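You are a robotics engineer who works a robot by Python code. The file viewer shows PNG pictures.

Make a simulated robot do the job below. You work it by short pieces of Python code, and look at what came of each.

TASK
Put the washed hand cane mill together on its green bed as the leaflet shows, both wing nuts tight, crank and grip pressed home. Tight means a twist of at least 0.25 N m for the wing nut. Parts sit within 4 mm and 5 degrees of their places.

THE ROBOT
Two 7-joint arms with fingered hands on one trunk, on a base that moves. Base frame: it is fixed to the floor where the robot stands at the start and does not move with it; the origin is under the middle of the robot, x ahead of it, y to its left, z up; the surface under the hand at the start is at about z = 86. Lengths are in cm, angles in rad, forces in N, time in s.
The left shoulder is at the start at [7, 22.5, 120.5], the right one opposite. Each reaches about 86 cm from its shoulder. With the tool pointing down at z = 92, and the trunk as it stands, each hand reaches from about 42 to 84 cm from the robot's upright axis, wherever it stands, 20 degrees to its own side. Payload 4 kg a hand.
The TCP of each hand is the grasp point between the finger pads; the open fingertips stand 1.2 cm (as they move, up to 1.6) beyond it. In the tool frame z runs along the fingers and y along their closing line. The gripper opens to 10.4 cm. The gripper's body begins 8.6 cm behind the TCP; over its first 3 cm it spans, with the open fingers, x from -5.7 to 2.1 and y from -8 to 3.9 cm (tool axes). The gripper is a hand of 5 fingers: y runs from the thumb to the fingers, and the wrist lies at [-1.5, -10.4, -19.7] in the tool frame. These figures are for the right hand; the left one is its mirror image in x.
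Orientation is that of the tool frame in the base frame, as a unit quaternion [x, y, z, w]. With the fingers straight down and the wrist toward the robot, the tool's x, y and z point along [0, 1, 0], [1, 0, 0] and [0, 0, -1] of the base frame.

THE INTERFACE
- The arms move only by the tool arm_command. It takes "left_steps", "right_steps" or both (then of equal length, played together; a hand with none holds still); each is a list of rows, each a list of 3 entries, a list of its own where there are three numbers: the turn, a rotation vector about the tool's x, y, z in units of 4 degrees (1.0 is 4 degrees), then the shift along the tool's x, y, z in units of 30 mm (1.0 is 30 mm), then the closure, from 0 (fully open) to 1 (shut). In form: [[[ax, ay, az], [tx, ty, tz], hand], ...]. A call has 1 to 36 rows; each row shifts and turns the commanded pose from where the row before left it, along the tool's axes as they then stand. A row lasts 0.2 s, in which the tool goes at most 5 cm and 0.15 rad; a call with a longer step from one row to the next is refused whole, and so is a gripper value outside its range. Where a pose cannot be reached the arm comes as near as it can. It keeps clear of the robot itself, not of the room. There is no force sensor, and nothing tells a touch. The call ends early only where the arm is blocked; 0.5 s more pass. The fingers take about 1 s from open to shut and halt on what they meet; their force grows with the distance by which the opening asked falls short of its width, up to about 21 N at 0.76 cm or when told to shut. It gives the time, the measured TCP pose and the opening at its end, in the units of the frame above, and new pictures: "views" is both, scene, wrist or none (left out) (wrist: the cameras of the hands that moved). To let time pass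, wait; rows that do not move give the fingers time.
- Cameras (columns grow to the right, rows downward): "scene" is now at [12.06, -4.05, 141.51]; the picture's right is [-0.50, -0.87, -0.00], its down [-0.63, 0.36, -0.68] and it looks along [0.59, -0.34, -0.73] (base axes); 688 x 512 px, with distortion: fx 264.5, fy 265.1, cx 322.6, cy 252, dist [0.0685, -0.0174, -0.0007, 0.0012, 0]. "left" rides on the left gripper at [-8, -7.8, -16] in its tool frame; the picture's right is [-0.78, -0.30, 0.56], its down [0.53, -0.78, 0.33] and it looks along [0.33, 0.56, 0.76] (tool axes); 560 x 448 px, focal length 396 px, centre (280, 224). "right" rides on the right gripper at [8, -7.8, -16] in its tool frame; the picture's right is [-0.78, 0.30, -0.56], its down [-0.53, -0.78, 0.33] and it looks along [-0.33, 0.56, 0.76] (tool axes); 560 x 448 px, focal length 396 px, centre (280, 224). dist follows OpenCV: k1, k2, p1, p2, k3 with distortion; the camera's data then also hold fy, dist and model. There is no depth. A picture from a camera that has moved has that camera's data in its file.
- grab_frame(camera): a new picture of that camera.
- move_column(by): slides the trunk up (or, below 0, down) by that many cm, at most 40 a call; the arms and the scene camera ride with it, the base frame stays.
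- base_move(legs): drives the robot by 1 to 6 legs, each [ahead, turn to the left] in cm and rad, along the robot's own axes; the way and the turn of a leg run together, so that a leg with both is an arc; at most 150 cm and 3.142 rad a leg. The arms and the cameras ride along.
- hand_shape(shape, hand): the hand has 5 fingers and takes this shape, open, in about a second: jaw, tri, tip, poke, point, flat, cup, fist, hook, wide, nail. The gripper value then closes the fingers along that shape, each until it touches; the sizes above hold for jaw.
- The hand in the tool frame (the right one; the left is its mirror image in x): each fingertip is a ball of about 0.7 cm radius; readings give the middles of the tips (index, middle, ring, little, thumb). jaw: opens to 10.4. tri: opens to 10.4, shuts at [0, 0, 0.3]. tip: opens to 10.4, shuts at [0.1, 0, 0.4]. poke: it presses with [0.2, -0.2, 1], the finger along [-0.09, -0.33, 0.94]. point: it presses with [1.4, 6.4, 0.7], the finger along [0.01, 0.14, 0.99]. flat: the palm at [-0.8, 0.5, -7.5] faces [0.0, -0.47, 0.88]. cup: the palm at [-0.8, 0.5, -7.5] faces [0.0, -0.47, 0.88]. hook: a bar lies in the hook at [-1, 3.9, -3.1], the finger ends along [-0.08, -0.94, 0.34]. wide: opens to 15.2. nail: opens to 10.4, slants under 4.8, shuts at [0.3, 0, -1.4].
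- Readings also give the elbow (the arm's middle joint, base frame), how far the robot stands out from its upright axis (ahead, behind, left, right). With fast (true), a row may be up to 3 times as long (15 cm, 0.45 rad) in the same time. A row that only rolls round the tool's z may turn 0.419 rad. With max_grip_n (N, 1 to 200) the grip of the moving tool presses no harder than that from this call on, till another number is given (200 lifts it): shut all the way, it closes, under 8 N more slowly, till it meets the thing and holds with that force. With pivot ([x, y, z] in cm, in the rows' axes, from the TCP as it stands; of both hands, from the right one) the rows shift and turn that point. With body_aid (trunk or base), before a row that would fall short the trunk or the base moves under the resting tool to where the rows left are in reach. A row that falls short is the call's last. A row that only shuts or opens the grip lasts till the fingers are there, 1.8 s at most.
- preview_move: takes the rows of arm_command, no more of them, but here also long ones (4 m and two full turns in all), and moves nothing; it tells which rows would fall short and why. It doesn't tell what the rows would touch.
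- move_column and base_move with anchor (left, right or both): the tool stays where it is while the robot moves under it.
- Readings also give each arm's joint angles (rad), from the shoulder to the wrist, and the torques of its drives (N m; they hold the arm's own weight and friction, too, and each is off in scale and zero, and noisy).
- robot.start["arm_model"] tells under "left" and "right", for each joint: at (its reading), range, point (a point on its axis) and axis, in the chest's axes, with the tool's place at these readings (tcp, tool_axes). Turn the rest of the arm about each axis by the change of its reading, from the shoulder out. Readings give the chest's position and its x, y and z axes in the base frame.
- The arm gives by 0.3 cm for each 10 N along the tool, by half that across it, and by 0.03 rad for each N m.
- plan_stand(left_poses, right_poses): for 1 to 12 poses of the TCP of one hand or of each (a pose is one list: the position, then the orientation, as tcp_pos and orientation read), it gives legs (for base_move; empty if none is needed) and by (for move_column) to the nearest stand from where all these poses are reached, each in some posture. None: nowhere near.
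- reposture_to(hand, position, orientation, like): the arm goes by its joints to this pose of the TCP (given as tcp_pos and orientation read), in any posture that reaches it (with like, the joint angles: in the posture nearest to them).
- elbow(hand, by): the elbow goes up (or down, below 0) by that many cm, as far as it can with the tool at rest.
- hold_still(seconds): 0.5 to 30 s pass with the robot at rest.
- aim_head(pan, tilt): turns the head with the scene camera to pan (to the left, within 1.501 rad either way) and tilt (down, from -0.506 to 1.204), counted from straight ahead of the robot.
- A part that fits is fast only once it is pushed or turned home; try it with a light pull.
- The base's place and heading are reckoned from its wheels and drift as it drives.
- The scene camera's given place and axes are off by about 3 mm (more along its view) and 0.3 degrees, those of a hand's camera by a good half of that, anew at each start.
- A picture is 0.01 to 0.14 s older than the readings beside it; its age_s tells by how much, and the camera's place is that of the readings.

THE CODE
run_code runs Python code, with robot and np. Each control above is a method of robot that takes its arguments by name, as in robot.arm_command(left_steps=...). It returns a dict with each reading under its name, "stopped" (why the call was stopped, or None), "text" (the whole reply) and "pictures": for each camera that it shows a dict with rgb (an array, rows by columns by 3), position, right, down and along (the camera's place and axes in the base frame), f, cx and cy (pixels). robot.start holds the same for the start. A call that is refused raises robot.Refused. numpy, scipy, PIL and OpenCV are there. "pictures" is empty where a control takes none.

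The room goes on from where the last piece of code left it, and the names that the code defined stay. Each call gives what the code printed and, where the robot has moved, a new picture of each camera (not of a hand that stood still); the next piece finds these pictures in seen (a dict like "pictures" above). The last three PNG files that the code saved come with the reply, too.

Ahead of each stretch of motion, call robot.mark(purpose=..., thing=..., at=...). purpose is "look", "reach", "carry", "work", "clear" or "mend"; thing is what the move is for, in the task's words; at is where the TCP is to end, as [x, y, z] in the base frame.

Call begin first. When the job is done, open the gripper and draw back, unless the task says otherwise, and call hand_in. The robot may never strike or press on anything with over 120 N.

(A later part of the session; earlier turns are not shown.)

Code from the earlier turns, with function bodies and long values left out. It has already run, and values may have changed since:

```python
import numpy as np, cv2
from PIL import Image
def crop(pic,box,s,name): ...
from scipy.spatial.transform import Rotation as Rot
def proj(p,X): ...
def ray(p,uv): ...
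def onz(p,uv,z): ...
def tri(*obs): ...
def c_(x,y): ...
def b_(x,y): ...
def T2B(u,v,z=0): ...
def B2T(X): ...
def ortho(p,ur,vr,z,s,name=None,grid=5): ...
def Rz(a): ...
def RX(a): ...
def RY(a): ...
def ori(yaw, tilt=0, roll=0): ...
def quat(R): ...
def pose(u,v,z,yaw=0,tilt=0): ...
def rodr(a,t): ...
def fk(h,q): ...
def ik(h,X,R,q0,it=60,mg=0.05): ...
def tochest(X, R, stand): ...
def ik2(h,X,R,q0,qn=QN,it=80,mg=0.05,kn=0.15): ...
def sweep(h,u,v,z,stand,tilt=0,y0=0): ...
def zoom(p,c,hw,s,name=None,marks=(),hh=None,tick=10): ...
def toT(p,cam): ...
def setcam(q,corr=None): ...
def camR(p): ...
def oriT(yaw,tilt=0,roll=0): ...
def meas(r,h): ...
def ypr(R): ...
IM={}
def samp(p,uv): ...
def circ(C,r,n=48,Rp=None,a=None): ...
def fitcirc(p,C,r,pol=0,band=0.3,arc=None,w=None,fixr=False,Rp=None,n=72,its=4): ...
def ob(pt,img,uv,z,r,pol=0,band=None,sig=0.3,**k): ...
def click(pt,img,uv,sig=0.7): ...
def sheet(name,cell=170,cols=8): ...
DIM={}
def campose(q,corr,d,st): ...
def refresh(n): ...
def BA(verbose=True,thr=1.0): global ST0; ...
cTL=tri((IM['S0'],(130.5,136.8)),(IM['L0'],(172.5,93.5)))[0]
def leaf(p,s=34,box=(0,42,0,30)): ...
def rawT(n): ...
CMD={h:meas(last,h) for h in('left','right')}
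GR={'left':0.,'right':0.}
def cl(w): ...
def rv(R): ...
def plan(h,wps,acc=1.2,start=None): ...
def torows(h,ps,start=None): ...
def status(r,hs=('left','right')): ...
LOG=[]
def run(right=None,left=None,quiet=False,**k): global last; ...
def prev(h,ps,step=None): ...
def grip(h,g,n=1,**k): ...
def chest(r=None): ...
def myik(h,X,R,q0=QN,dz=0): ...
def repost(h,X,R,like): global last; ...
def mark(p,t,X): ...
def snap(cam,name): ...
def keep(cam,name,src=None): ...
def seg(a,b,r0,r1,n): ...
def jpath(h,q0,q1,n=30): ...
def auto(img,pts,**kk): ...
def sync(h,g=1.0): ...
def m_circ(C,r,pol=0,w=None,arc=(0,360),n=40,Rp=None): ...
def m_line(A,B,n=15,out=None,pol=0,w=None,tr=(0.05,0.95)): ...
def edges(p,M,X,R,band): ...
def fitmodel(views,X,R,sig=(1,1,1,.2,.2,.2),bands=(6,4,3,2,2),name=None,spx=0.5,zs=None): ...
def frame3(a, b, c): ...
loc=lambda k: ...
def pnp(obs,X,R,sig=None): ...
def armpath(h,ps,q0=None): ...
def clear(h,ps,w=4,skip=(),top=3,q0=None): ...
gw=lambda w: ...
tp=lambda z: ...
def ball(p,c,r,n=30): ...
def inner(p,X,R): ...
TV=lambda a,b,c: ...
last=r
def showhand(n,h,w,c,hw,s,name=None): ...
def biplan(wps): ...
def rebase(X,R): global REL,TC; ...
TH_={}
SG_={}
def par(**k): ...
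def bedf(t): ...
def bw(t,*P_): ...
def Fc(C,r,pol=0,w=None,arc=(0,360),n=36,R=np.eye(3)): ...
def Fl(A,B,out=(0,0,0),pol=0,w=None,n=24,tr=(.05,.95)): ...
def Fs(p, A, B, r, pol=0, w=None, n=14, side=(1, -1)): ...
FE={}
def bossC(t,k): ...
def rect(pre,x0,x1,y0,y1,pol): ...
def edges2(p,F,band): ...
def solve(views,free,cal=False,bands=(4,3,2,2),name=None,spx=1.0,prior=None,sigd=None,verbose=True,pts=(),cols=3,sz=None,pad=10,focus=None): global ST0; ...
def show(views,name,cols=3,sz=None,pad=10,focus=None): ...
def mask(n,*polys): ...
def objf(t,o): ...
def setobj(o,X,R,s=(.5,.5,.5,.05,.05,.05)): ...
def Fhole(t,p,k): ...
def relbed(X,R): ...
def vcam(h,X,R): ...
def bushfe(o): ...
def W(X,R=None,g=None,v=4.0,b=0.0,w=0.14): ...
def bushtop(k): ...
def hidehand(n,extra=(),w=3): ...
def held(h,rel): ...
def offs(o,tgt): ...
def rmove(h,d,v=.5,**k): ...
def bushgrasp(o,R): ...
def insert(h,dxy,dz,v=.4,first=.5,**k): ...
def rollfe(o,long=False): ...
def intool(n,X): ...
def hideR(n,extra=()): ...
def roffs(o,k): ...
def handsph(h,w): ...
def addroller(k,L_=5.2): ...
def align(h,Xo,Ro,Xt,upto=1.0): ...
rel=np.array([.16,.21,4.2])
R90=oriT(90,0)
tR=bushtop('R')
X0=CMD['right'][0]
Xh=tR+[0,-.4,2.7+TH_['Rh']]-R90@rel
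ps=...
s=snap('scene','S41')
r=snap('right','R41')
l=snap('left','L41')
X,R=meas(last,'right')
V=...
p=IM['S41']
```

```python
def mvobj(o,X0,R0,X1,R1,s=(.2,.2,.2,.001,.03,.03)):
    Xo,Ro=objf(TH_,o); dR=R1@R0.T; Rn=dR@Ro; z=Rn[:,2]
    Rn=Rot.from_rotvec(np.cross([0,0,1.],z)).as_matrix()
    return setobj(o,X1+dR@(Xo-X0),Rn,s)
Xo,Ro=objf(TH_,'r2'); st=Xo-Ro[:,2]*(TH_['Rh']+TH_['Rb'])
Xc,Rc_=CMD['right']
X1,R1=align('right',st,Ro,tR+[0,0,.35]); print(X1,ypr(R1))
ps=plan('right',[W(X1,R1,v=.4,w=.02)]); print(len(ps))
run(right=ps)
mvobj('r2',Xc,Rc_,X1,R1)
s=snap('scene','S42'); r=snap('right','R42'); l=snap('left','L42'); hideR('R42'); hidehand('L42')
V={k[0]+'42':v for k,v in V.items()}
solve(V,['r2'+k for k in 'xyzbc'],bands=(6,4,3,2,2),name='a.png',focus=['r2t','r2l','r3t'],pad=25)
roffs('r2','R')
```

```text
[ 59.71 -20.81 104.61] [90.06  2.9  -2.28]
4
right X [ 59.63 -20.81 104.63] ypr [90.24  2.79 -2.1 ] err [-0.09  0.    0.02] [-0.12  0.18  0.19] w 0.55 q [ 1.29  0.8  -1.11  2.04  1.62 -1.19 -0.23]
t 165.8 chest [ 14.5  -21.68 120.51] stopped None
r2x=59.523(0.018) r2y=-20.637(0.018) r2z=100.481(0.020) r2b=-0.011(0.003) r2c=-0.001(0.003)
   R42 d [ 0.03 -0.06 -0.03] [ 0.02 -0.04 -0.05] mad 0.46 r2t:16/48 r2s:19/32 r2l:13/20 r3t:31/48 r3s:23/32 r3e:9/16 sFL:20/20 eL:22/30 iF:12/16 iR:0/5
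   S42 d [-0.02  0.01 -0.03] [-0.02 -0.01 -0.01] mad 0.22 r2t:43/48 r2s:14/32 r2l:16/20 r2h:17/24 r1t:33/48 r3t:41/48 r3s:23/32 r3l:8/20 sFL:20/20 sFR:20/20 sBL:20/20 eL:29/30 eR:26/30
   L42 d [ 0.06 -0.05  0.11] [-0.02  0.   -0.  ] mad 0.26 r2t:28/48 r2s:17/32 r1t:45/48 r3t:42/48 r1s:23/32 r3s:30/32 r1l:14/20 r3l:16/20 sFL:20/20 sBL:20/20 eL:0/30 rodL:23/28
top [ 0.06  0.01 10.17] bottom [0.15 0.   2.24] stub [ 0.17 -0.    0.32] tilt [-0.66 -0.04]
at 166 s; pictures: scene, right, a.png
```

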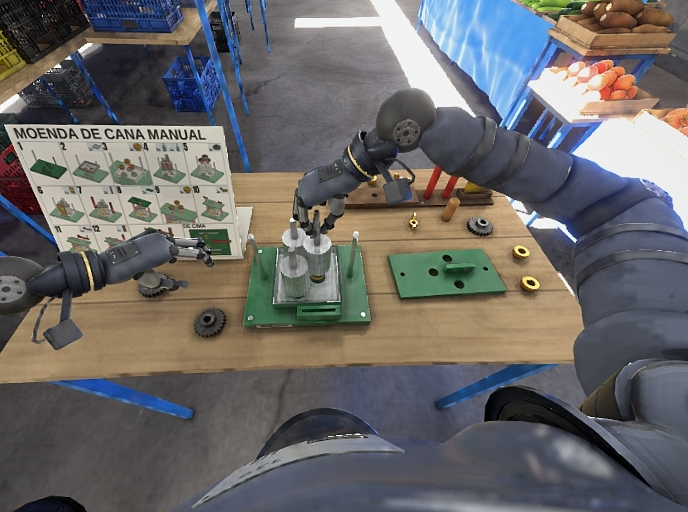

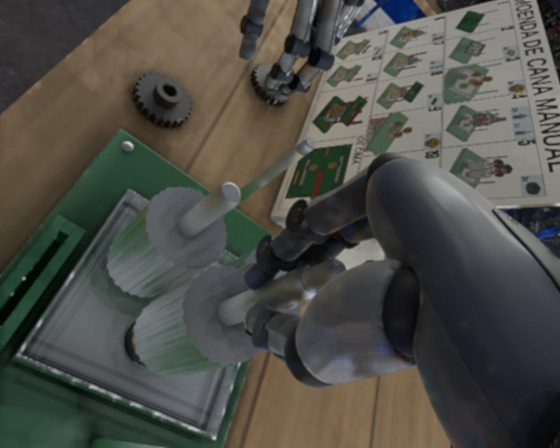

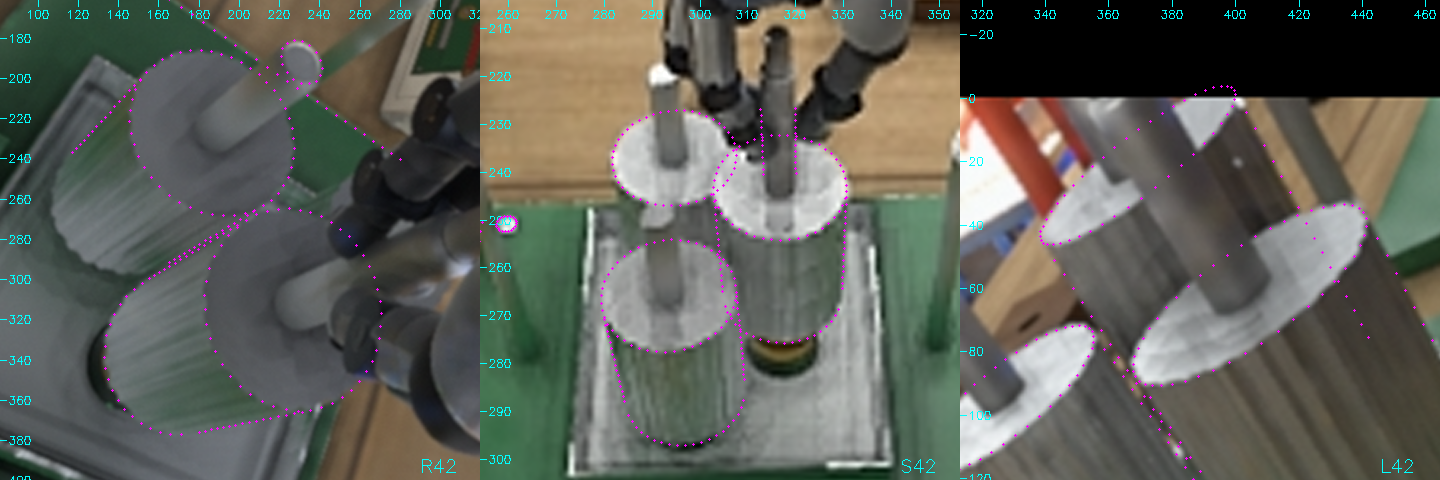

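```python
Xc,Rc_=CMD['right']
insert('right',(-.1,0),2.3,v=.4,first=.25)
mvobj('r2',Xc,Rc_,*CMD['right'])
s=snap('scene','S43'); r=snap('right','R43'); l=snap('left','L43'); hideR('R43'); hidehand('L43')
V={k[0]+'43':v for k,v in V.items()}
solve(V,['r2'+k for k in 'xyzbc'],bands=(6,4,3,2,2),name='a.png',focus=['r2t','r2l','r3t'],pad=25)
roffs('r2','R')
```

```text
right X [ 59.54 -20.75 102.59] ypr [90.11  3.07 -2.28] err [-0.08  0.06  0.28] [0.16 0.01 0.05] w 0.56 q [ 1.24  0.81 -1.13  2.05  1.58 -1.16 -0.24]
t 167.4 chest [ 14.49 -21.66 120.51] stopped None
r2x=59.408(0.018) r2y=-20.591(0.018) r2z=98.270(0.020) r2b=-0.007(0.003) r2c=-0.004(0.003)
   R43 d [-0.08  0.02 -0.01] [0.11 0.02 0.02] mad 0.44 r2t:19/48 r2s:17/32 r2l:19/20 r3t:29/48 r3s:20/32 r3e:9/16 sFL:20/20 eL:18/30 iF:11/16 iR:2/5
   S43 d [-0.    0.01 -0.01] [-0.03 -0.01 -0.  ] mad 0.20 r2t:41/48 r2s:17/32 r2l:7/20 r2h:18/24 r1t:33/48 r3t:39/48 r3s:28/32 r3l:5/20 sFL:20/20 sFR:20/20 sBL:18/20 eL:28/30 eR:26/30
   L43 d [ 0.06 -0.05  0.11] [-0.03 -0.01  0.  ] mad 0.28 r2t:39/48 r2s:12/32 r1t:45/48 r3t:37/48 r1s:26/32 r3s:29/32 r1l:13/20 r3l:18/20 sFL:20/20 sBL:20/20 eL:0/30 rodL:21/28
top [-0.06  0.05  7.96] bottom [0.   0.02 0.03] stub [ 0.02  0.02 -1.89] tilt [-0.42 -0.2 ]
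at 167 s; pictures: scene, right, a.png
```

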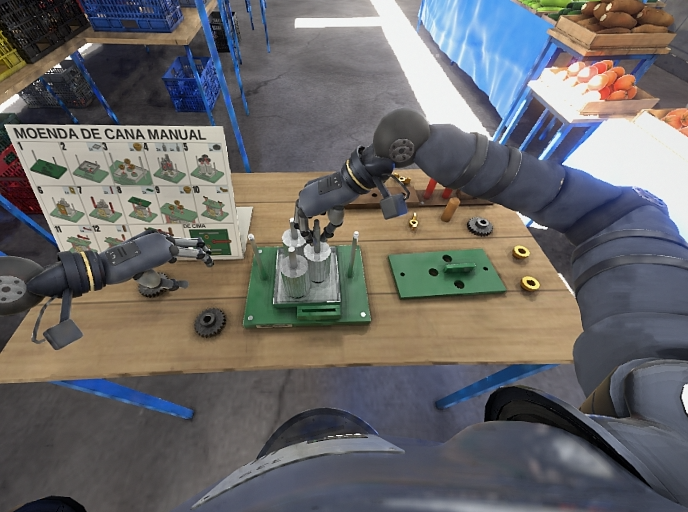

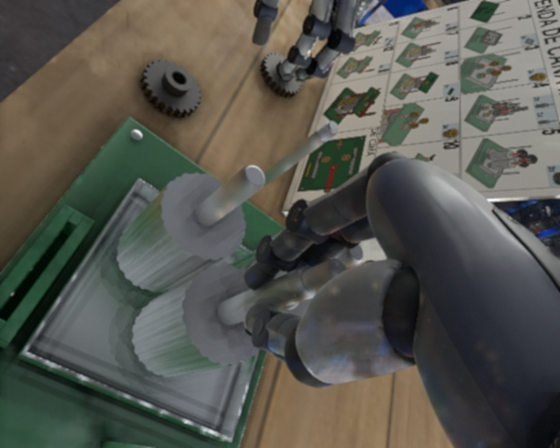

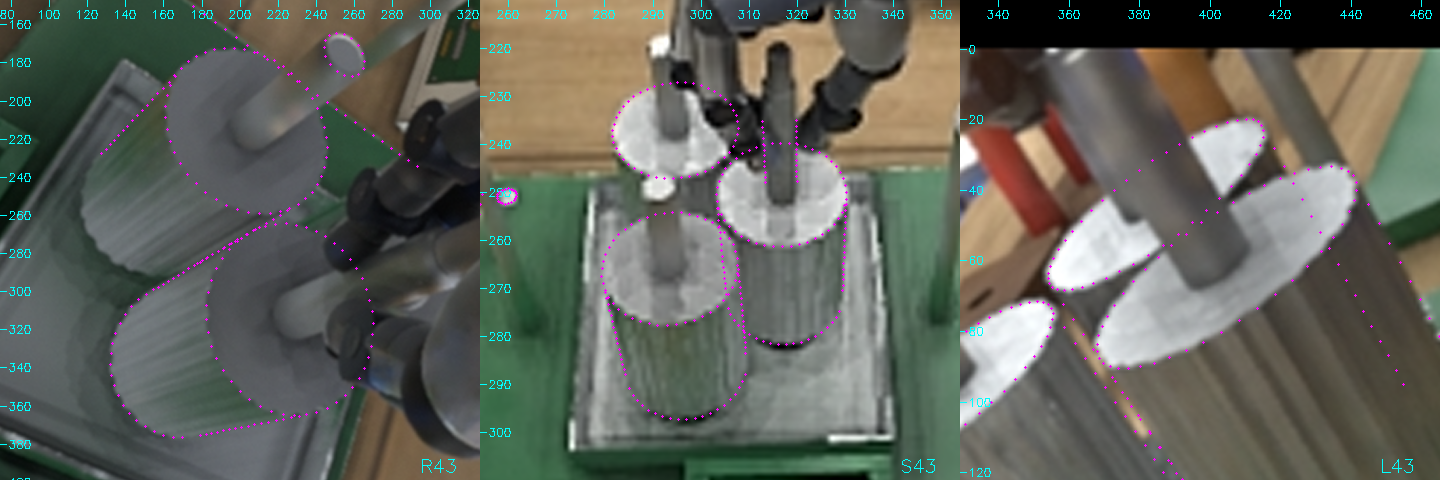

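```python
addroller('R',8.85)
p=IM['L43']; zoom(p,(490,400),70,7,'a.png',hh=50)
best=[]
for n,p in IM.items():
    try:
        uv=proj(p,np.array([75.55,-65.1,88.26])); d=np.linalg.norm(p['position']-[75.55,-65.1,88.26]); 
        if 10<uv[0]<p['rgb'].shape[1]-10 and 10<uv[1]<p['rgb'].shape[0]-10 and (np.array([75.55,-65.1,88.26])-p['position'])@p['along']>0: best.append((n,round(d),uv.round().tolist()))
    except Exception as e: pass
print(best)
Image.fromarray(leaf(IM['R41'],s=34)).save('b.png')
print([ (n,round(np.linalg.norm(p['position']-cTL))) for n,p in IM.items()])
```

```text
[('S0', 107, [506.0, 204.0]), ('S1', 105, [277.0, 240.0]), ('S2', 85, [482.0, 222.0]), ('R2', 57, [235.0, 303.0]), ('S3', 85, [483.0, 221.0]), ('S6', 85, [483.0, 221.0]), ('S7', 85, [482.0, 222.0]), ('S8', 85, [482.0, 222.0]), ('S9', 85, [482.0, 222.0]), ('S10', 85, [482.0, 222.0]), ('S11', 85, [482.0, 222.0]), ('S12', 85, [482.0, 222.0]), ('S13', 85, [482.0, 222.0]), ('S14', 85, [482.0, 222.0]), ('S15', 85, [483.0, 222.0]), ('S16', 85, [482.0, 222.0]), ('S19', 85, [483.0, 221.0]), ('S20', 85, [483.0, 221.0]), ('S21', 85, [482.0, 222.0]), ('S23', 85, [482.0, 222.0]), ('S31', 85, [483.0, 221.0]), ('S33', 85, [483.0, 221.0]), ('S40', 84, [483.0, 221.0]), ('S41', 85, [483.0, 222.0]), ('S42', 85, [482.0, 222.0]), ('S43', 85, [482.0, 222.0])]
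[('S0', 86), ('R0', 75), ('L0', 50), ('S1', 91), ('S2', 87), ('R2', 98), ('L2', 72), ('R3', 62), ('L3', 51), ('S3', 87), ('R4', 59), ('R5', 60), ('R6', 59), ('S6', 87), ('R7', 68), ('S7', 87), ('R8', 71), ('S8', 87), ('R9', 96), ('L9', 51), ('S9', 87), ('L10', 63), ('R10', 96), ('S10', 87), ('L11', 64), ('R11', 96), ('S11', 87), ('L12', 64), ('R12', 96), ('S12', 87), ('L13', 62), ('R13', 96), ('S13', 87), ('L14', 62), ('R14', 96), ('S14', 87), ('L15', 58), ('R15', 96), ('S15', 87), ('L16', 58), ('R16', 70), ('S16', 87), ('L17', 58), ('R17', 70), ('L18', 60), ('R18', 71), ('L19', 75), ('R19', 81), ('S19', 87), ('L20', 76), ('R20', 81), ('S20', 87), ('L21', 49), ('R21', 91), ('S21', 87), ('L22', 49), ('R22', 91), ('L23', 70), ('R23', 91), ('S23', 87), ('L24', 70), ('R24', 91), ('L25', 35), ('L26', 75), ('R26', 91), ('L27', 76), ('R27', 91), ('L28', 55), ('L29', 72), ('R29', 91), ('L30', 72), ('R30', 91), ('R31', 63), ('L31', 53), ('S31', 87), ('R32', 63), ('L32', 53), ('R33', 60), ('L33', 53), ('S33', 87), ('R34', 60), ('L34', 53), ('R35', 83), ('L35', 53), ('R36', 73), ('L36', 53), ('R37', 73), ('L37', 53), ('R38', 80), ('R39', 80), ('L39', 52), ('S40', 87), ('R40', 80), ('L40', 52), ('S41', 87), ('R41', 76), ('L41', 53), ('S42', 87), ('R42', 76), ('L42', 53), ('S43', 87), ('R43', 76), ('L43', 53)]
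at 167 s; pictures: a.png, b.png
```

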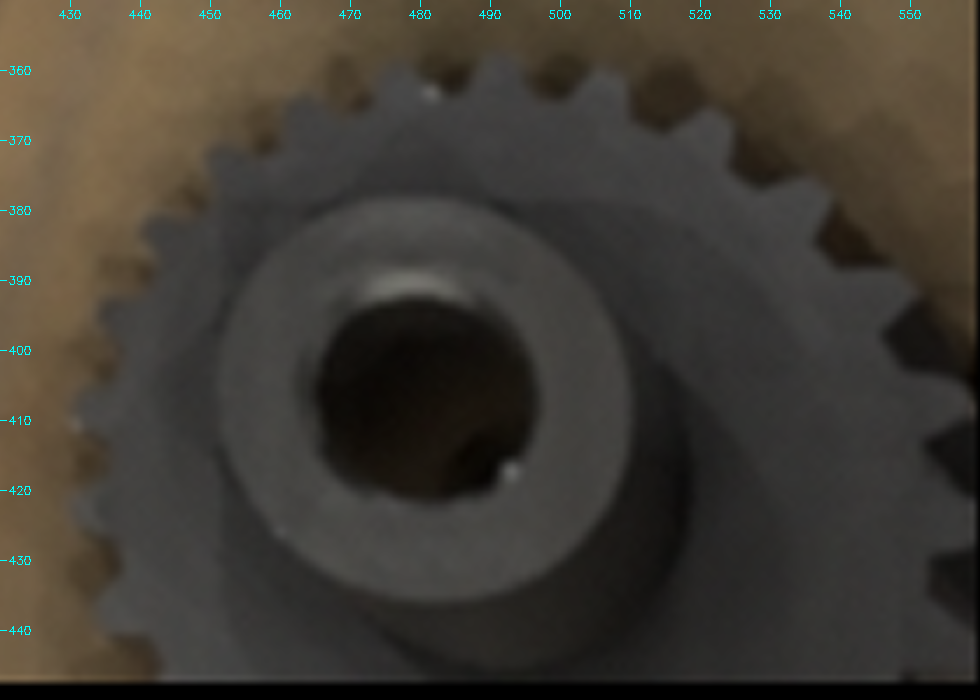

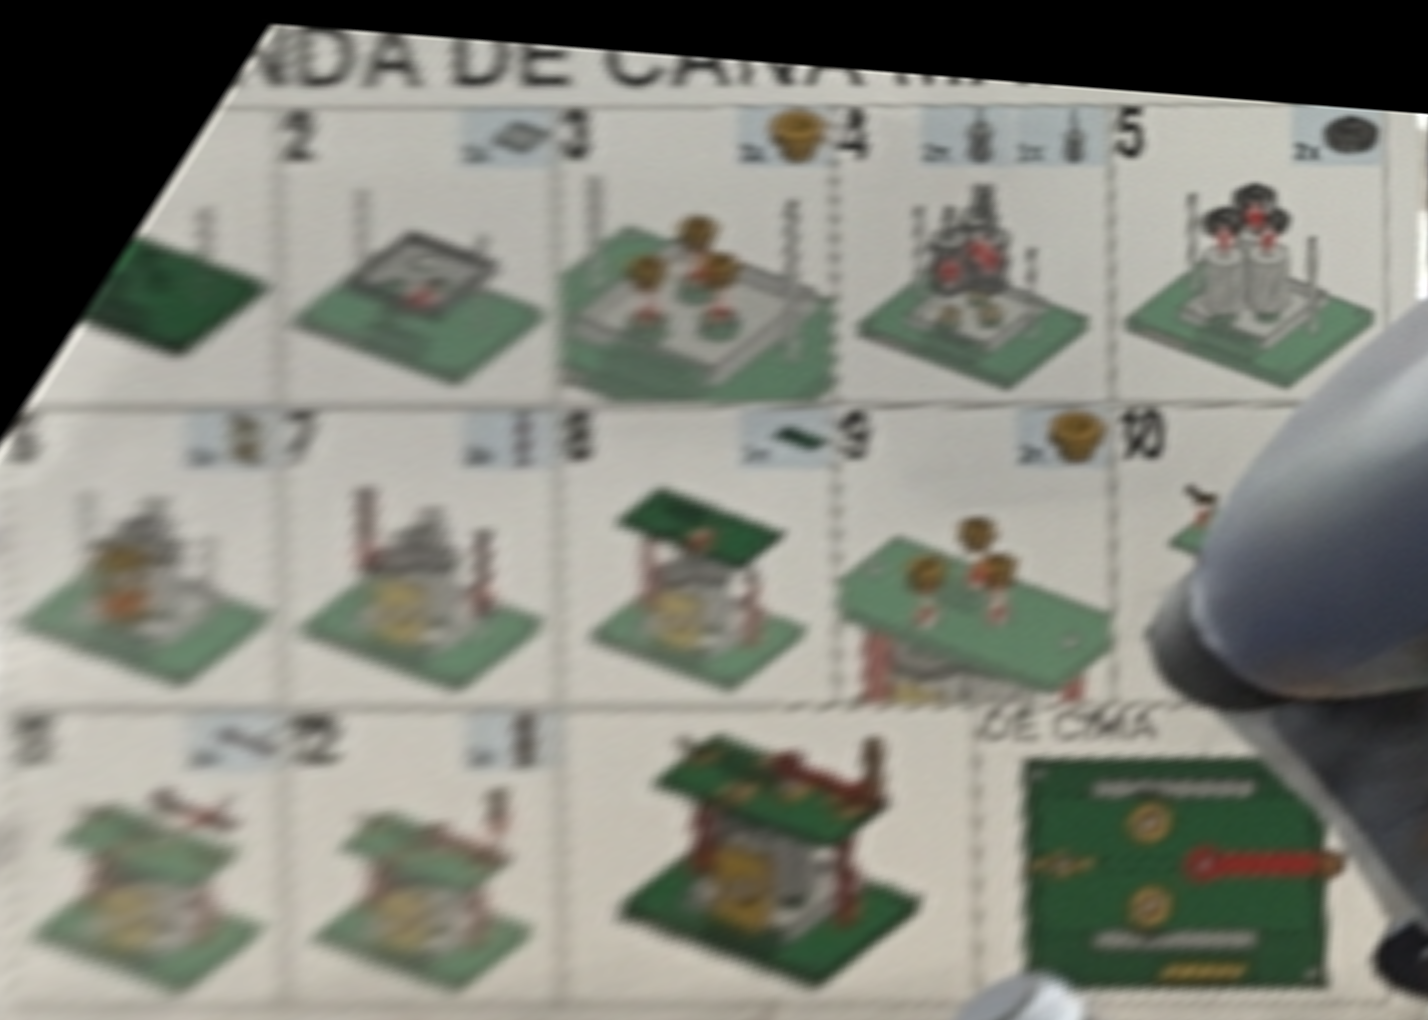

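```python
def ortho(p,C,hw,s=40,R=None):
    """top view: right=-v, up=+u"""
    a,b=np.meshgrid(np.arange(-hw,hw,1/s),np.arange(-hw,hw,1/s)); D=np.stack([-b,-a,0*a],-1)
    if R is not None: D=D@R.T
    uv=proj(p,np.array(C)+D).astype(np.float32); return cv2.remap(p['rgb'],uv[...,0],uv[...,1],cv2.INTER_CUBIC)
def gam(im,g=0.6): return (255*(im/255.)**g).astype(np.uint8)
par(Gh=(1.41,.1),Gb=(.7,.1),GH=(2.3,.3),Gt=(1.0,.3),Gr=(3.15,.3),Gq=(2.75,.3))
def gearfe(o):
    def C(t,z): X,R=objf(t,o); return X+R[:,2]*z,R
    def near(t,p,z,r,half=75,n=20):
        c,R=C(t,z); d=R.T@(p['position']-c); a=np.degrees(np.arctan2(d[1],d[0])); return Fc(c,r,0,arc=(a-half,a+half),R=R,n=n)
    FE[o+'o']=lambda t,p:Fc(C(t,0)[0],t['Gh'],0,R=C(t,0)[1],n=36)
    FE[o+'i']=lambda t,p:Fc(C(t,-.05)[0],t['Gb'],0,R=C(t,0)[1],n=24)
    FE[o+'l']=lambda t,p:near(t,p,-t['GH']+t['Gt'],t['Gh'])
for o,X in(('gA',(59.2,17.5,88.26)),('gB',(49.5,2.55,88.26)),('gC',(75.55,-65.1,88.26))):
    gearfe(o); setobj(o,X,np.eye(3),(.4,.4,.1,.001,.001,.001))
V={'L43':['gBo','gBi','gBl','sFL','sBL','r3t','r1t','rodL'],'R41':['gBo','gBi','sFL','r3t','eL'],'R43':['gBo','gBi','sFL','r3t','eL']}
solve(V,['gBx','gBy','gBz','Gh','Gb','Gt'],name='a.png',focus=['gBo'],pad=30)
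Xg=objf(TH_,'gB')[0]
Image.fromarray(np.hstack([gam(ortho(IM[n],Xg+[0,0,TH_['Gt']-TH_['GH']],4,60)) for n in('L43','R41','R43')])).save('b.png')
```

```text
gBx=49.576(0.019) gBy=2.508(0.019) gBz=88.345(0.026) Gh=1.401(0.008) Gb=0.714(0.011) Gt=1.130(0.049)
   L43 d [ 0.07 -0.05  0.1 ] [-0.02  0.01 -0.01] mad 0.24 gBo:36/36 gBi:14/24 gBl:10/20 sFL:20/20 sBL:20/20 r3t:37/48 r1t:45/48 rodL:21/28
   R41 d [-0.06 -0.03  0.02] [0.06 0.06 0.04] mad 0.32 gBo:23/36 gBi:22/24 sFL:20/20 r3t:33/48 eL:19/30
   R43 d [-0.06  0.    0.02] [0.11 0.05 0.04] mad 0.35 gBo:17/36 gBi:24/24 sFL:20/20 r3t:32/48 eL:17/30
at 167 s; pictures: a.png, b.png
```

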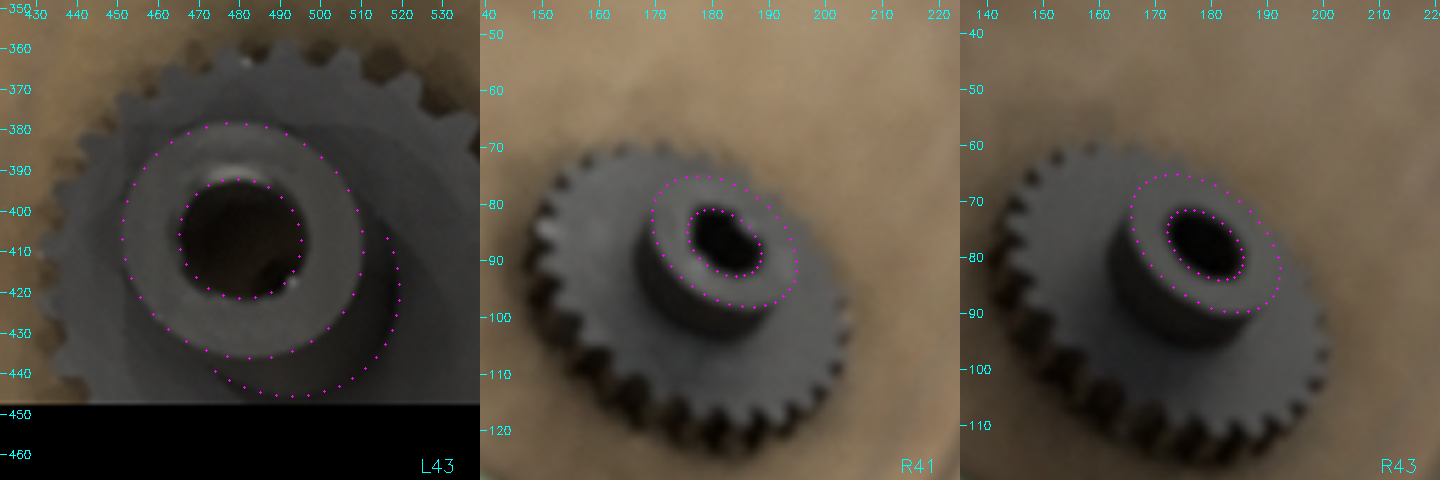

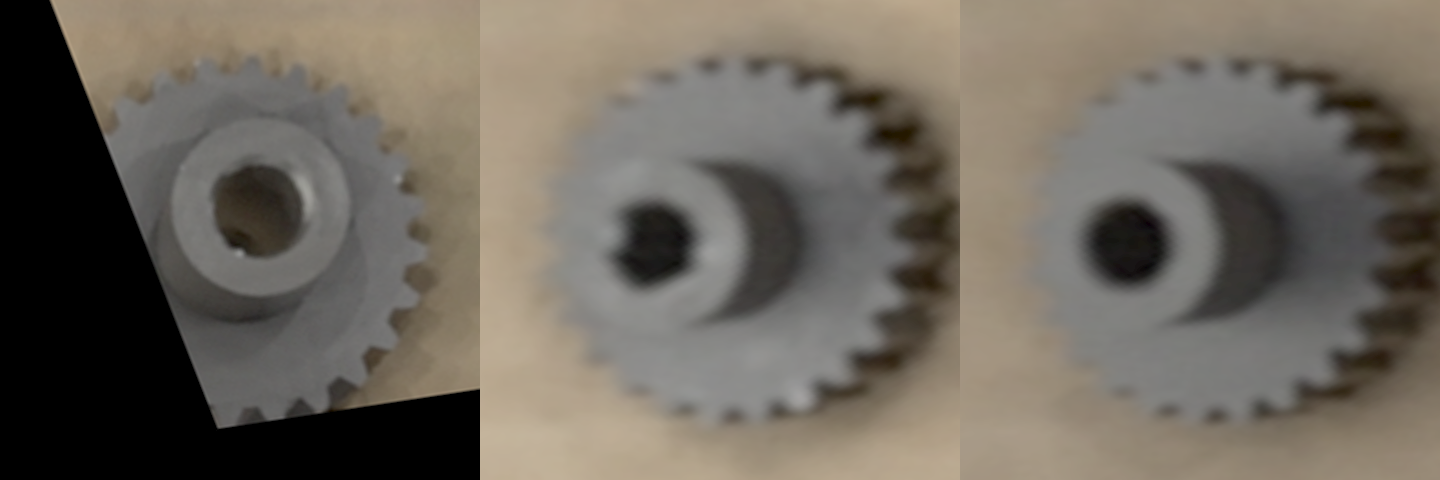

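```python
rows=[]
for L in LOG:
    for h in('left','right'):
        if L.get(h+'_shape')=='tri': rows.append((round(L[h+'_grip_width'],1),h[0],L[h+'_fingertips'][0],L[h+'_fingertips'][1],L[h+'_fingertips'][4]))
seenw=set()
for r in sorted(rows):
    if (r[0],r[1]) in seenw: continue
    seenw.add((r[0],r[1])); print(r)
```

```text
(0.0, 'l', [-1.36, 0.48, 0.47], [0.61, 0.38, 0.5], [-0.21, -0.59, 0.25])
(0.0, 'r', [0.56, 0.52, 0.37], [-0.99, 0.37, 0.2], [-0.01, -0.71, 0.17])
(0.5, 'r', [0.99, 0.86, 0.41], [-0.77, 0.81, 0.37], [0.02, -1.01, 0.19])
(0.6, 'r', [0.8, 0.89, 0.4], [-0.91, 0.79, 0.29], [0.02, -1.01, 0.19])
(1.9, 'l', [-0.76, 1.52, 0.34], [0.76, 1.64, 0.37], [0.03, -1.72, 0.24])
(2.1, 'r', [0.86, 1.78, 0.42], [-0.85, 1.76, 0.39], [-0.01, -1.85, 0.31])
(2.3, 'r', [0.92, 1.99, 0.38], [-0.85, 1.96, 0.4], [-0.02, -1.96, 0.32])
(2.4, 'l', [-0.88, 1.88, 0.38], [0.83, 1.75, 0.41], [0.05, -2.15, 0.3])
(2.4, 'r', [0.79, 1.94, 0.43], [-0.93, 1.92, 0.41], [0.0, -1.86, 0.39])
(2.5, 'l', [-0.88, 1.88, 0.38], [0.83, 1.75, 0.41], [0.07, -2.09, 0.29])
(2.6, 'l', [-0.98, 1.84, 0.39], [0.91, 1.83, 0.42], [0.02, -2.17, 0.33])
(2.6, 'r', [0.83, 1.85, 0.34], [-0.86, 1.84, 0.31], [0.02, -1.44, 0.23])
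(2.8, 'r', [0.96, 2.13, 0.41], [-0.83, 2.07, 0.47], [-0.01, -2.09, 0.35])
(2.9, 'l', [-0.92, 1.9, 0.32], [0.83, 1.94, 0.38], [-0.06, -1.86, 0.21])
(2.9, 'r', [0.8, 2.14, 0.4], [-0.87, 2.22, 0.41], [0.02, -2.35, 0.3])
(3.2, 'r', [0.7, 2.38, 0.46], [-0.9, 2.46, 0.41], [0.03, -2.44, 0.29])
(4.3, 'r', [0.89, 2.93, 0.38], [-0.87, 2.92, 0.52], [-0.09, -3.36, 0.37])
(4.4, 'r', [0.87, 2.98, 0.48], [-0.9, 3.07, 0.4], [-0.06, -3.26, 0.3])
(4.5, 'r', [0.95, 2.95, 0.4], [-0.87, 3.05, 0.44], [-0.04, -3.31, 0.28])
(4.6, 'l', [-0.84, 3.02, 0.41], [0.89, 2.97, 0.39], [-0.04, -3.06, 0.31])
(4.7, 'l', [-0.9, 3.02, 0.24], [0.95, 2.9, 0.32], [0.07, -3.13, 0.25])
(4.8, 'l', [-0.9, 3.1, 0.45], [0.88, 3.05, 0.39], [0.03, -3.2, 0.41])
(5.2, 'l', [-0.92, 3.36, 0.36], [0.77, 3.34, 0.43], [0.01, -3.36, 0.27])
(6.0, 'r', [0.94, 3.68, 0.44], [-0.94, 3.68, 0.43], [0.03, -3.85, 0.26])
(7.2, 'r', [0.93, 4.33, 0.31], [-0.92, 4.38, 0.41], [-0.03, -4.36, 0.32])
(7.3, 'r', [0.89, 4.4, 0.38], [-0.76, 4.36, 0.39], [-0.02, -4.5, 0.29])
(7.5, 'r', [0.87, 4.3, 0.46], [-0.87, 4.39, 0.47], [0.02, -4.5, 0.34])
at 167 s; pictures: none, as the robot has not moved
```

```python
def chk(h,X,R,w,skip=(),top=2,via=None):
    ps=plan(h,(via or [])+[W(X,R,v=5,w=.2)]); A=armpath(h,ps); 
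    c=clear(h,ps[-1:],w,skip,top,q0=A[-1][0]); return c
zG=98.24+2.4
for k in('B','F'):
    c=bushtop(k)
    for y in(-150,-130,-110,-90,-70,-50,-30):
        print(k,y,chk('left',[c[0],c[1],zG],oriT(y,-3),3.8,skip=('rollB','rollF','rollR','shaft'+k)))
for y in(-150,-130,-110,-90,-70): print('gB',y,chk('left',[49.55,2.5,88.35],oriT(y,-3),3.8))
for y in(-130,-110,-90,-70,-50): print('gA',y,chk('left',[59.2,17.5,88.35],oriT(y,-3),3.8))
for y in(-20,0,20,40,60): print('gC',y,chk('right',[75.55,-65.1,88.35],oriT(y,-3),3.8))
c=bushtop('R')
for y in(40,60,75,90,105,120): print('R',y,chk('right',[c[0],c[1],zG],oriT(y,-3),3.8,skip=('rollB','rollF','rollR','shaftR')))
```

```text
B -150 ([('shaftR', (0.1, 0, [1, 4, -3])), ('shaftF', (1.8, 0, [-1, 4, -3]))], 'IK ok', [1.48, 0.11, -1.39, 1.13, 2.01, -1.78, -1.69], 'elbow', [50.0, 9.0, 118.0])
B -130 ([('shaftR', (0.1, 0, [1, 4, -3])), ('shaftF', (3.1, 0, [-1, 4, -3]))], 'IK ok', [1.46, 0.22, -1.37, 1.27, 1.99, -1.59, -1.36], 'elbow', [49.0, 12.0, 117.0])
B -110 ([('shaftR', (0.0, 0, [-1, 4, -3])), ('shaftF', (4.6, 0, [-1, 3, -1]))], 'IK ok', [1.44, 0.32, -1.36, 1.43, 1.92, -1.39, -1.02], 'elbow', [47.0, 16.0, 117.0])
B -90 ([('shaftR', (1.2, 0, [-1, 4, -3])), ('rodL', (4.5, 0, [0, -3, -3]))], 'IK ok', [1.43, 0.41, -1.37, 1.59, 1.78, -1.22, -0.62], 'elbow', [46.0, 18.0, 117.0])
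B -70 ([('shaftR', (2.5, 0, [-1, 3, -6])), ('rodL', (4.1, 0, [0, -3, -3]))], 'IK ok', [1.44, 0.46, -1.39, 1.73, 1.56, -1.12, -0.15], 'elbow', [45.0, 20.0, 117.0])
B -50 ([('shaftR', (3.2, 0, [0, 2, -8])), ('rodL', (4.2, 0, [0, -3, -3]))], 'IK ok', [1.43, 0.48, -1.4, 1.85, 1.29, -1.15, 0.34], 'elbow', [45.0, 20.0, 117.0])
B -30 ([('shaftF', (3.2, 0, [0, -3, -3])), ('shaftR', (3.4, 0, [0, -3, -7]))], 'IK ok', [1.41, 0.44, -1.38, 1.93, 1.06, -1.31, 0.79], 'elbow', [45.0, 19.0, 116.0])
F -150 ([('shaftR', (0.6, 0, [4, -1, -6])), ('shaftB', (3.2, 0, [0, -3, -3]))], 'IK ok', [1.44, 0.25, -1.38, 1.52, 2.03, -1.68, -1.47], 'elbow', [48.0, 13.0, 117.0])
F -130 ([('shaftR', (0.3, 0, [4, 1, -4])), ('shaftB', (4.1, 0, [0, -3, -3]))], 'IK ok', [1.42, 0.35, -1.37, 1.63, 1.99, -1.49, -1.16], 'elbow', [47.0, 16.0, 116.0])
F -110 ([('shaftR', (-0.6, 0, [4, 2, -6])), ('shaftB', (3.3, 0, [4, 0, -5]))], 'IK ok', [1.42, 0.45, -1.37, 1.76, 1.88, -1.31, -0.82], 'elbow', [45.0, 19.0, 116.0])
F -90 ([('shaftR', (0.2, 0, [4, 2, -6])), ('shaftB', (2.4, 0, [4, 1, -4]))], 'IK ok', [1.42, 0.52, -1.38, 1.9, 1.71, -1.17, -0.41], 'elbow', [44.0, 21.0, 116.0])
F -70 ([('shaftR', (0.0, 0, [1, 4, -3])), ('shaftB', (1.4, 0, [4, 2, -4]))], 'IK ok', [1.42, 0.56, -1.39, 2.03, 1.46, -1.13, 0.06], 'elbow', [43.0, 22.0, 116.0])
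F -50 ([('shaftR', (0.1, 0, [-1, 4, -3])), ('shaftB', (1.4, 0, [4, 2, -4]))], 'IK ok', [1.4, 0.55, -1.38, 2.13, 1.2, -1.22, 0.55], 'elbow', [43.0, 22.0, 116.0])
F -30 ([('shaftR', (0.1, 0, [-1, 4, -3])), ('shaftB', (1.8, 0, [1, 4, -3]))], 'IK ok', [1.37, 0.49, -1.36, 2.19, 1.0, -1.43, 0.97], 'elbow', [44.0, 20.0, 115.0])
gB -150 ([('rodL', (7.9, 0, [4, -4, -12])), ('rollF', (10.6, 0, [4, 2, -8]))], 'IK ok', [1.16, 0.79, -1.41, 1.81, 1.84, -1.64, -1.79], 'elbow', [36.0, 27.0, 111.0])
gB -130 ([('rodL', (8.1, 0, [4, 2, -8])), ('rollF', (10.2, 0, [4, 2, -8]))], 'IK ok', [1.14, 0.89, -1.38, 1.86, 1.86, -1.46, -1.54], 'elbow', [34.0, 29.0, 111.0])
gB -110 ([('rodL', (7.6, 0, [4, 2, -8])), ('rollF', (10.6, 0, [4, 2, -8]))], 'IK ok', [1.11, 0.99, -1.37, 1.94, 1.83, -1.26, -1.27], 'elbow', [31.0, 31.0, 112.0])
gB -90 ([('rodL', (7.8, 0, [4, 2, -8])), ('rollF', (11.3, 0, [1, 4, -3]))], 'IK ok', [1.09, 1.09, -1.38, 2.04, 1.73, -1.06, -0.94], 'elbow', [28.0, 32.0, 113.0])
gB -70 ([('rodL', (8.7, 0, [4, 2, -8])), ('rollF', (11.4, 0, [-1, 4, -3]))], 'IK ok', [1.07, 1.16, -1.41, 2.15, 1.52, -0.89, -0.51], 'elbow', [26.0, 33.0, 114.0])
gA -130 ([('leaflet', (4.6, 0, [0, -3, 0])), ('rodL', (19.0, 0, [4, 2, -8]))], 'IK ok', [1.21, 0.82, -1.33, 1.21, 1.88, -1.74, -2.05], 'elbow', [36.0, 28.0, 113.0])
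gA -110 ([('leaflet', (4.9, 0, [4, 2, -4])), ('rodL', (19.8, 0, [4, 2, -8]))], 'IK ok', [1.17, 0.91, -1.3, 1.29, 1.94, -1.56, -1.77], 'elbow', [33.0, 30.0, 113.0])
gA -90 ([('leaflet', (4.1, 0, [4, 2, -4])), ('rodL', (19.9, 0, [1, 4, -3]))], 'IK ok', [1.13, 1.01, -1.29, 1.41, 1.96, -1.35, -1.47], 'elbow', [30.0, 31.0, 113.0])
gA -70 ([('leaflet', (3.6, 0, [4, 2, -4])), ('rodL', (19.8, 0, [-1, 4, -3]))], 'IK ok', [1.1, 1.11, -1.3, 1.55, 1.91, -1.12, -1.14], 'elbow', [27.0, 33.0, 114.0])
gA -50 ([('leaflet', (3.7, 0, [4, 2, -4])), ('rodL', (20.4, 0, [-1, 4, -3]))], 'IK ok', [1.1, 1.2, -1.33, 1.69, 1.76, -0.9, -0.71], 'elbow', [25.0, 33.0, 115.0])
gC -20 ([('grip', (6.2, 0, [1, 3, -6])), ('feed2', (6.5, 0, [1, 4, -3]))], 'IK ok', [0.91, 1.37, -1.16, 1.6, 0.95, -0.94, 0.95], 'elbow', [38.0, -73.0, 116.0])
gC 0 ([('grip', (4.9, 0, [1, 4, -5])), ('feed1', (6.5, 0, [1, 4, -3]))], 'IK ok', [0.91, 1.4, -1.17, 1.53, 1.24, -0.76, 0.42], 'elbow', [37.0, -73.0, 117.0])
gC 20 ([('grip', (3.5, 0, [1, 4, -3])), ('feed4', (6.4, 0, [-4, 2, -8]))], 'IK ok', [0.91, 1.38, -1.15, 1.41, 1.63, -0.74, -0.25], 'elbow', [37.0, -73.0, 116.0])
gC 40 ([('grip', (2.5, 0, [1, 4, -3])), ('feed3', (5.6, 0, [-4, 2, -8]))], 'IK ok', [0.91, 1.31, -1.09, 1.24, 1.91, -0.92, -0.82], 'elbow', [39.0, -72.0, 115.0])
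gC 60 ([('grip', (2.3, 0, [1, 4, -3])), ('feed1', (5.4, 0, [-4, 2, -8]))], 'IK ok', [0.96, 1.21, -1.05, 1.03, 1.99, -1.18, -1.26], 'elbow', [42.0, -70.0, 114.0])
R 40 ([('shaftB', (-0.1, 0, [1, 4, -3])), ('rodR', (4.3, 0, [-4, -1, -6]))], 'IK ok', [1.29, 0.71, -1.25, 2.23, 1.01, -1.45, 0.92], 'elbow', [54.0, -58.0, 114.0])
R 60 ([('shaftB', (-0.1, 0, [-1, 4, -3])), ('shaftF', (3.3, 0, [1, 3, 0]))], 'IK ok', [1.28, 0.76, -1.22, 2.17, 1.2, -1.27, 0.49], 'elbow', [53.0, -60.0, 114.0])
R 75 ([('shaftB', (0.2, 0, [-1, 4, -3])), ('shaftF', (2.4, 0, [1, 4, -3]))], 'IK ok', [1.27, 0.77, -1.21, 2.09, 1.38, -1.22, 0.14], 'elbow', [53.0, -60.0, 114.0])
R 90 ([('shaftB', (1.0, 0, [-4, 2, -4])), ('shaftF', (1.2, 0, [1, 4, -3]))], 'IK ok', [1.27, 0.74, -1.19, 2.0, 1.56, -1.24, -0.21], 'elbow', [53.0, -59.0, 114.0])
R 105 ([('shaftB', (0.2, 0, [-4, 2, -4])), ('shaftF', (0.3, 0, [1, 4, -3]))], 'IK ok', [1.27, 0.7, -1.18, 1.9, 1.71, -1.31, -0.53], 'elbow', [54.0, -58.0, 113.0])
R 120 ([('shaftF', (-0.1, 0, [1, 4, -3])), ('shaftB', (0.1, 0, [-4, 2, -4]))], 'IK ok', [1.28, 0.64, -1.18, 1.8, 1.82, -1.42, -0.81], 'elbow', [55.0, -56.0, 113.0])
at 167 s; pictures: none, as the robot has not moved
```

```python
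c=bushtop('R')
for y in(-110,-100,-90,-80,-70): print('L R',y,chk('left',[c[0],c[1],zG],oriT(y,-3),3.8,skip=('rollB','rollF','rollR','shaftR')))
c=bushtop('F')
for y in(60,75,90,105): print('R F',y,chk('right',[c[0],c[1],zG],oriT(y,-3),3.8,skip=('rollB','rollF','rollR','shaftF')))
X0,R0=CMD['right']
GRs=GR['right']; GR['right']=cl(3.4)
Rg=oriT(35,-3); XgC=np.array([75.55,-65.1,88.34])
pr=plan('right',[W(X0+[0,0,8.5],g=cl(3.4),v=2.5,b=2),W([71,-58,103],oriT(45,-3),cl(3.8),v=4.5,b=8),W(XgC+[0,0,3.3],Rg,v=3)])
print(len(pr),clear('right',pr,3.6,skip=('rollR',),top=6))
GR['right']=GRs
RgB=oriT(-90,-3); XgB=objf(TH_,'gB')[0]-DIM['L43'][:3]+[0,0,.05]; print(XgB)
pl=plan('left',[W(XgB+[0,0,3.5],RgB,cl(3.8),v=3,b=2),W(XgB,v=.9)])
print(len(pl),clear('left',pl,3.8))
```

```text
L R -110 ([('shaftB', (1.5, 0, [0, -3, -3])), ('rodR', (1.7, 0, [1, 4, -3]))], 'IK ok', [1.44, 0.27, -1.38, 1.55, 1.88, -1.32, -0.86], 'elbow', [48.0, 14.0, 117.0])
L R -100 ([('rodR', (1.6, 0, [1, 4, -3])), ('shaftB', (1.8, 0, [0, -3, -3]))], 'IK ok', [1.44, 0.31, -1.39, 1.63, 1.8, -1.24, -0.66], 'elbow', [48.0, 15.0, 117.0])
L R -90 ([('rodR', (1.8, 0, [1, 4, -3])), ('shaftB', (2.3, 0, [0, -3, -3]))], 'IK ok', [1.44, 0.34, -1.4, 1.7, 1.7, -1.17, -0.44], 'elbow', [47.0, 16.0, 117.0])
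L R -80 ([('rodR', (1.6, 0, [-1, 4, -3])), ('shaftF', (1.9, 0, [0, -3, -3]))], 'IK ok', [1.44, 0.37, -1.41, 1.77, 1.59, -1.13, -0.2], 'elbow', [47.0, 17.0, 117.0])
L R -70 ([('shaftF', (1.5, 0, [0, -3, -3])), ('rodR', (1.7, 0, [-1, 4, -3]))], 'IK ok', [1.44, 0.38, -1.41, 1.83, 1.46, -1.12, 0.05], 'elbow', [46.0, 17.0, 117.0])
R F 60 ([('shaftR', (0.9, 0, [-4, -1, -6])), ('shaftB', (1.3, 0, [-4, 2, -4]))], 'IK ok', [1.3, 0.61, -1.27, 2.21, 1.1, -1.35, 0.68], 'elbow', [55.0, -55.0, 114.0])
R F 75 ([('shaftB', (1.5, 0, [-4, 2, -4])), ('shaftR', (1.8, 0, [-4, -1, -6]))], 'IK ok', [1.29, 0.63, -1.25, 2.14, 1.27, -1.25, 0.33], 'elbow', [55.0, -56.0, 114.0])
R F 90 ([('shaftB', (2.3, 0, [-4, 1, -4])), ('shaftR', (2.3, 0, [0, -3, -3]))], 'IK ok', [1.29, 0.62, -1.23, 2.06, 1.45, -1.23, -0.02], 'elbow', [55.0, -55.0, 113.0])
R F 105 ([('shaftR', (1.6, 0, [0, -3, -3])), ('shaftB', (3.0, 0, [-4, 0, -5]))], 'IK ok', [1.29, 0.59, -1.22, 1.97, 1.62, -1.27, -0.35], 'elbow', [55.0, -54.0, 113.0])
19 ([('shaftR', (1.1, 1, [1, 2, 0])), ('shaftB', (1.9, 0, [-1, 3, 0])), ('shaftF', (2.2, 0, [1, 3, 0])), ('grip', (3.1, 18, [-4, 2, -4])), ('rodR', (3.2, 0, [0, -3, -2])), ('rollB', (4.3, 0, [-1, 2, 0]))], 'IK FAILS at 16', [1.59, 0.79, -2.46, 0.44, 2.81, -1.8, -2.55], 'elbow', [53.0, -61.0, 119.0])
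[49.51  2.56 88.29]
13 ([('rodL', (7.9, 0, [-1, 4, -3])), ('leaflet', (12.4, 12, [-1, 4, -3])), ('rollF', (12.9, 2, [-1, 4, -2]))], 'IK FAILS at 5', [1.88, 0.82, -2.56, 2.49, 0.26, -1.12, 1.97], 'elbow', [36.0, 29.0, 126.0])
at 167 s; pictures: none, as the robot has not moved
```

```python
for a,p in zip(armpath('right',pr),pr): print(p[0].round(1),a[0].round(2),a[1])
pl=plan('left',[W([53,2.8,94.5],oriT(-78,3),cl(3.8),v=3,b=3),W(XgB+[0,0,2.8],RgB,v=2.5,b=1.5),W(XgB,v=.9)])
print(len(pl),clear('left',pl,3.8)); print([a[0][3].round(2) for a in armpath('left',pl)])
prev('left',pl); prev('right',pr)
```

```text
[ 59.6 -20.8 103.4] [ 1.26  0.8  -1.12  2.05  1.59 -1.17 -0.24] True
[ 59.6 -20.8 105.6] [ 1.3   0.79 -1.1   2.04  1.63 -1.21 -0.22] True
[ 59.6 -20.8 108. ] [ 1.35  0.78 -1.08  2.03  1.67 -1.25 -0.2 ] True
[ 59.8 -21.4 110.3] [ 1.39  0.78 -1.05  2.01  1.72 -1.29 -0.21] True
[ 60.7 -24.3 110.1] [ 1.36  0.84 -1.02  1.97  1.82 -1.33 -0.38] True
[ 61.9 -28.2 109.3] [ 1.32  0.92 -0.99  1.91  1.91 -1.38 -0.58] True
[ 63.1 -32.3 108.4] [ 1.29  0.98 -0.97  1.83  1.99 -1.46 -0.79] True
[ 64.4 -36.4 107.5] [ 1.26  1.02 -0.96  1.73  2.05 -1.56 -0.99] True
[ 65.6 -40.5 106.7] [ 1.25  1.04 -0.95  1.62  2.08 -1.67 -1.17] True
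[ 66.9 -44.6 105.8] [ 1.25  1.05 -0.96  1.48  2.09 -1.79 -1.35] True
[ 68.2 -48.7 105. ] [ 1.26  1.04 -0.97  1.34  2.06 -1.91 -1.54] True
[ 69.4 -52.8 104. ] [ 1.35  1.03 -1.11  1.16  2.05 -2.   -1.77] True
[ 70.7 -56.2 102.5] [ 1.55  1.   -1.49  0.98  2.13 -2.   -2.03] True
[ 71.6 -58.5 100.9] [ 1.58  0.96 -1.61  0.83  2.15 -2.   -2.17] True
[ 72.6 -60.4  98.9] [ 1.55  0.92 -1.65  0.67  2.14 -2.   -2.27] True
[ 73.6 -62.   96.6] [ 1.52  0.83 -1.73  0.46  2.18 -2.   -2.39] True
[ 74.5 -63.4  94.3] [ 1.51  0.68 -2.49  0.15  2.85 -2.   -2.59] False
[ 75.2 -64.6  92.5] [ 1.61  0.78 -2.48  0.44  2.81 -1.81 -2.54] False
[ 75.6 -65.1  91.6] [ 1.59  0.79 -2.46  0.44  2.81 -1.8  -2.55] False
15 ([('rodL', (7.9, 0, [-1, 4, -3])), ('leaflet', (12.2, 8, [-1, 3, 0])), ('rollF', (13.0, 0, [-1, 3, 0]))], 'IK FAILS at 10', [1.47, 1.05, -2.08, 2.49, 0.31, -1.21, 1.61], 'elbow', [30.0, 32.0, 118.0])
[np.float64(2.22), np.float64(2.27), np.float64(2.33), np.float64(2.38), np.float64(2.42), np.float64(2.45), np.float64(2.48), np.float64(2.49), np.float64(2.49), np.float64(2.5), np.float64(2.5), np.float64(2.5), np.float64(2.5), np.float64(2.5), np.float64(2.49)]
left 15 rows: ['left hand would fall short: row 11 (row 11: joint 4 at its end (1 is at the shoulder); short by 1.2 cm and 0.052 rad; another posture of the arm reaches the last pose; with body_aid the robot looks for a place from which the rows are in reach)']
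right 19 rows: ['right hand would fall short: row 17, 18, 19 (row 17: joint 6 at its end (1 is at the shoulder); short by 1.3 cm and 0.017 rad; no clear posture reaches the last pose from here; it does with the base 10.0 cm ahead and 0.0 to the left; it does with the tool turned by [-0.506, -0.105, 0.0] rad about the base axes; with body_aid the robot looks for a place from which the rows are in reach)']
at 167 s; pictures: scene
```

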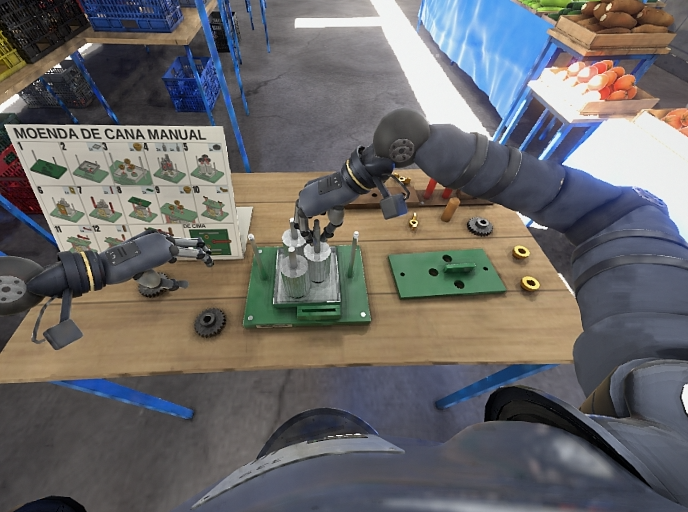

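```python
import types,dis,builtins
def gl(code):
    s={i.argval for i in dis.get_instructions(code) if i.opname=='LOAD_GLOBAL'}
    for c_ in code.co_consts:
        if isinstance(c_,types.CodeType): s|=gl(c_)
    return s
G_=globals(); use={}
for n_,f_ in list(G_.items())+[('FE:'+k_,v_) for k_,v_ in FE.items()]:
    if isinstance(f_,types.FunctionType) and f_.__globals__ is G_:
        for g_ in gl(f_.__code__):
            if g_ in G_ and not callable(G_[g_]) and not isinstance(G_[g_],types.ModuleType): use.setdefault(g_,[]).append(n_)
for k_,v_ in use.items(): print(k_,v_[:6])
```

```text
TH ['T2B', 'B2T', 'ori', 'tochest']
R0 ['ori', 'oriT', 'ypr']
_AMn ['fk', 'ik', 'ik2']
QN ['sweep']
RTB ['toT', 'meas', 'chest', 'repost', 'mark']
CORR ['setcam', 'refresh', 'BA', 'rawT', 'solve']
IM ['ob', 'sheet', 'refresh', 'BA', 'f', 'rawT']
SHOW ['ob', 'sheet']
OBS ['ob', 'click', 'BA']
DIM ['refresh', 'BA', 'solve']
ST0 ['refresh', 'BA', 'rawT', 'solve']
SIGD ['BA', 'solve']
PT ['BA', 'auto', 'loc']
ZG ['BA']
cBR ['leaf']
cTL ['leaf', 'clear']
cBL ['leaf', 'clear']
cTR ['leaf', 'clear']
CMD ['plan', 'torows', 'status', 'run', 'grip', 'repost']
GR ['plan', 'run']
robot ['run', 'prev', 'repost', 'mark', 'snap']
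LOG ['run']
last ['chest', 'snap', 'keep', 'sync', 'armpath', 'showhand']
seen ['keep']
LOAD ['handsph']
CYL ['clear', 'addroller']
SPEC ['auto']
Rt0 ['loc']
Xt0 ['loc']
R12 ['tp']
X12 ['tp']
TRAY ['TV']
TRAYP ['TV']
REL ['biplan', 'rebase']
TC ['biplan']
TH_ ['par', 'solve', 'show', 'relbed', 'bushgrasp', 'bushtop']
SG_ ['par', 'solve']
FE ['rect', 'solve', 'show', 'bushfe', 'rollfe', 'gearfe']
SIGC ['solve']
GW ['FE:eB', 'FE:eL', 'FE:eR', 'FE:eF']
at 167 s; pictures: none, as the robot has not moved
```

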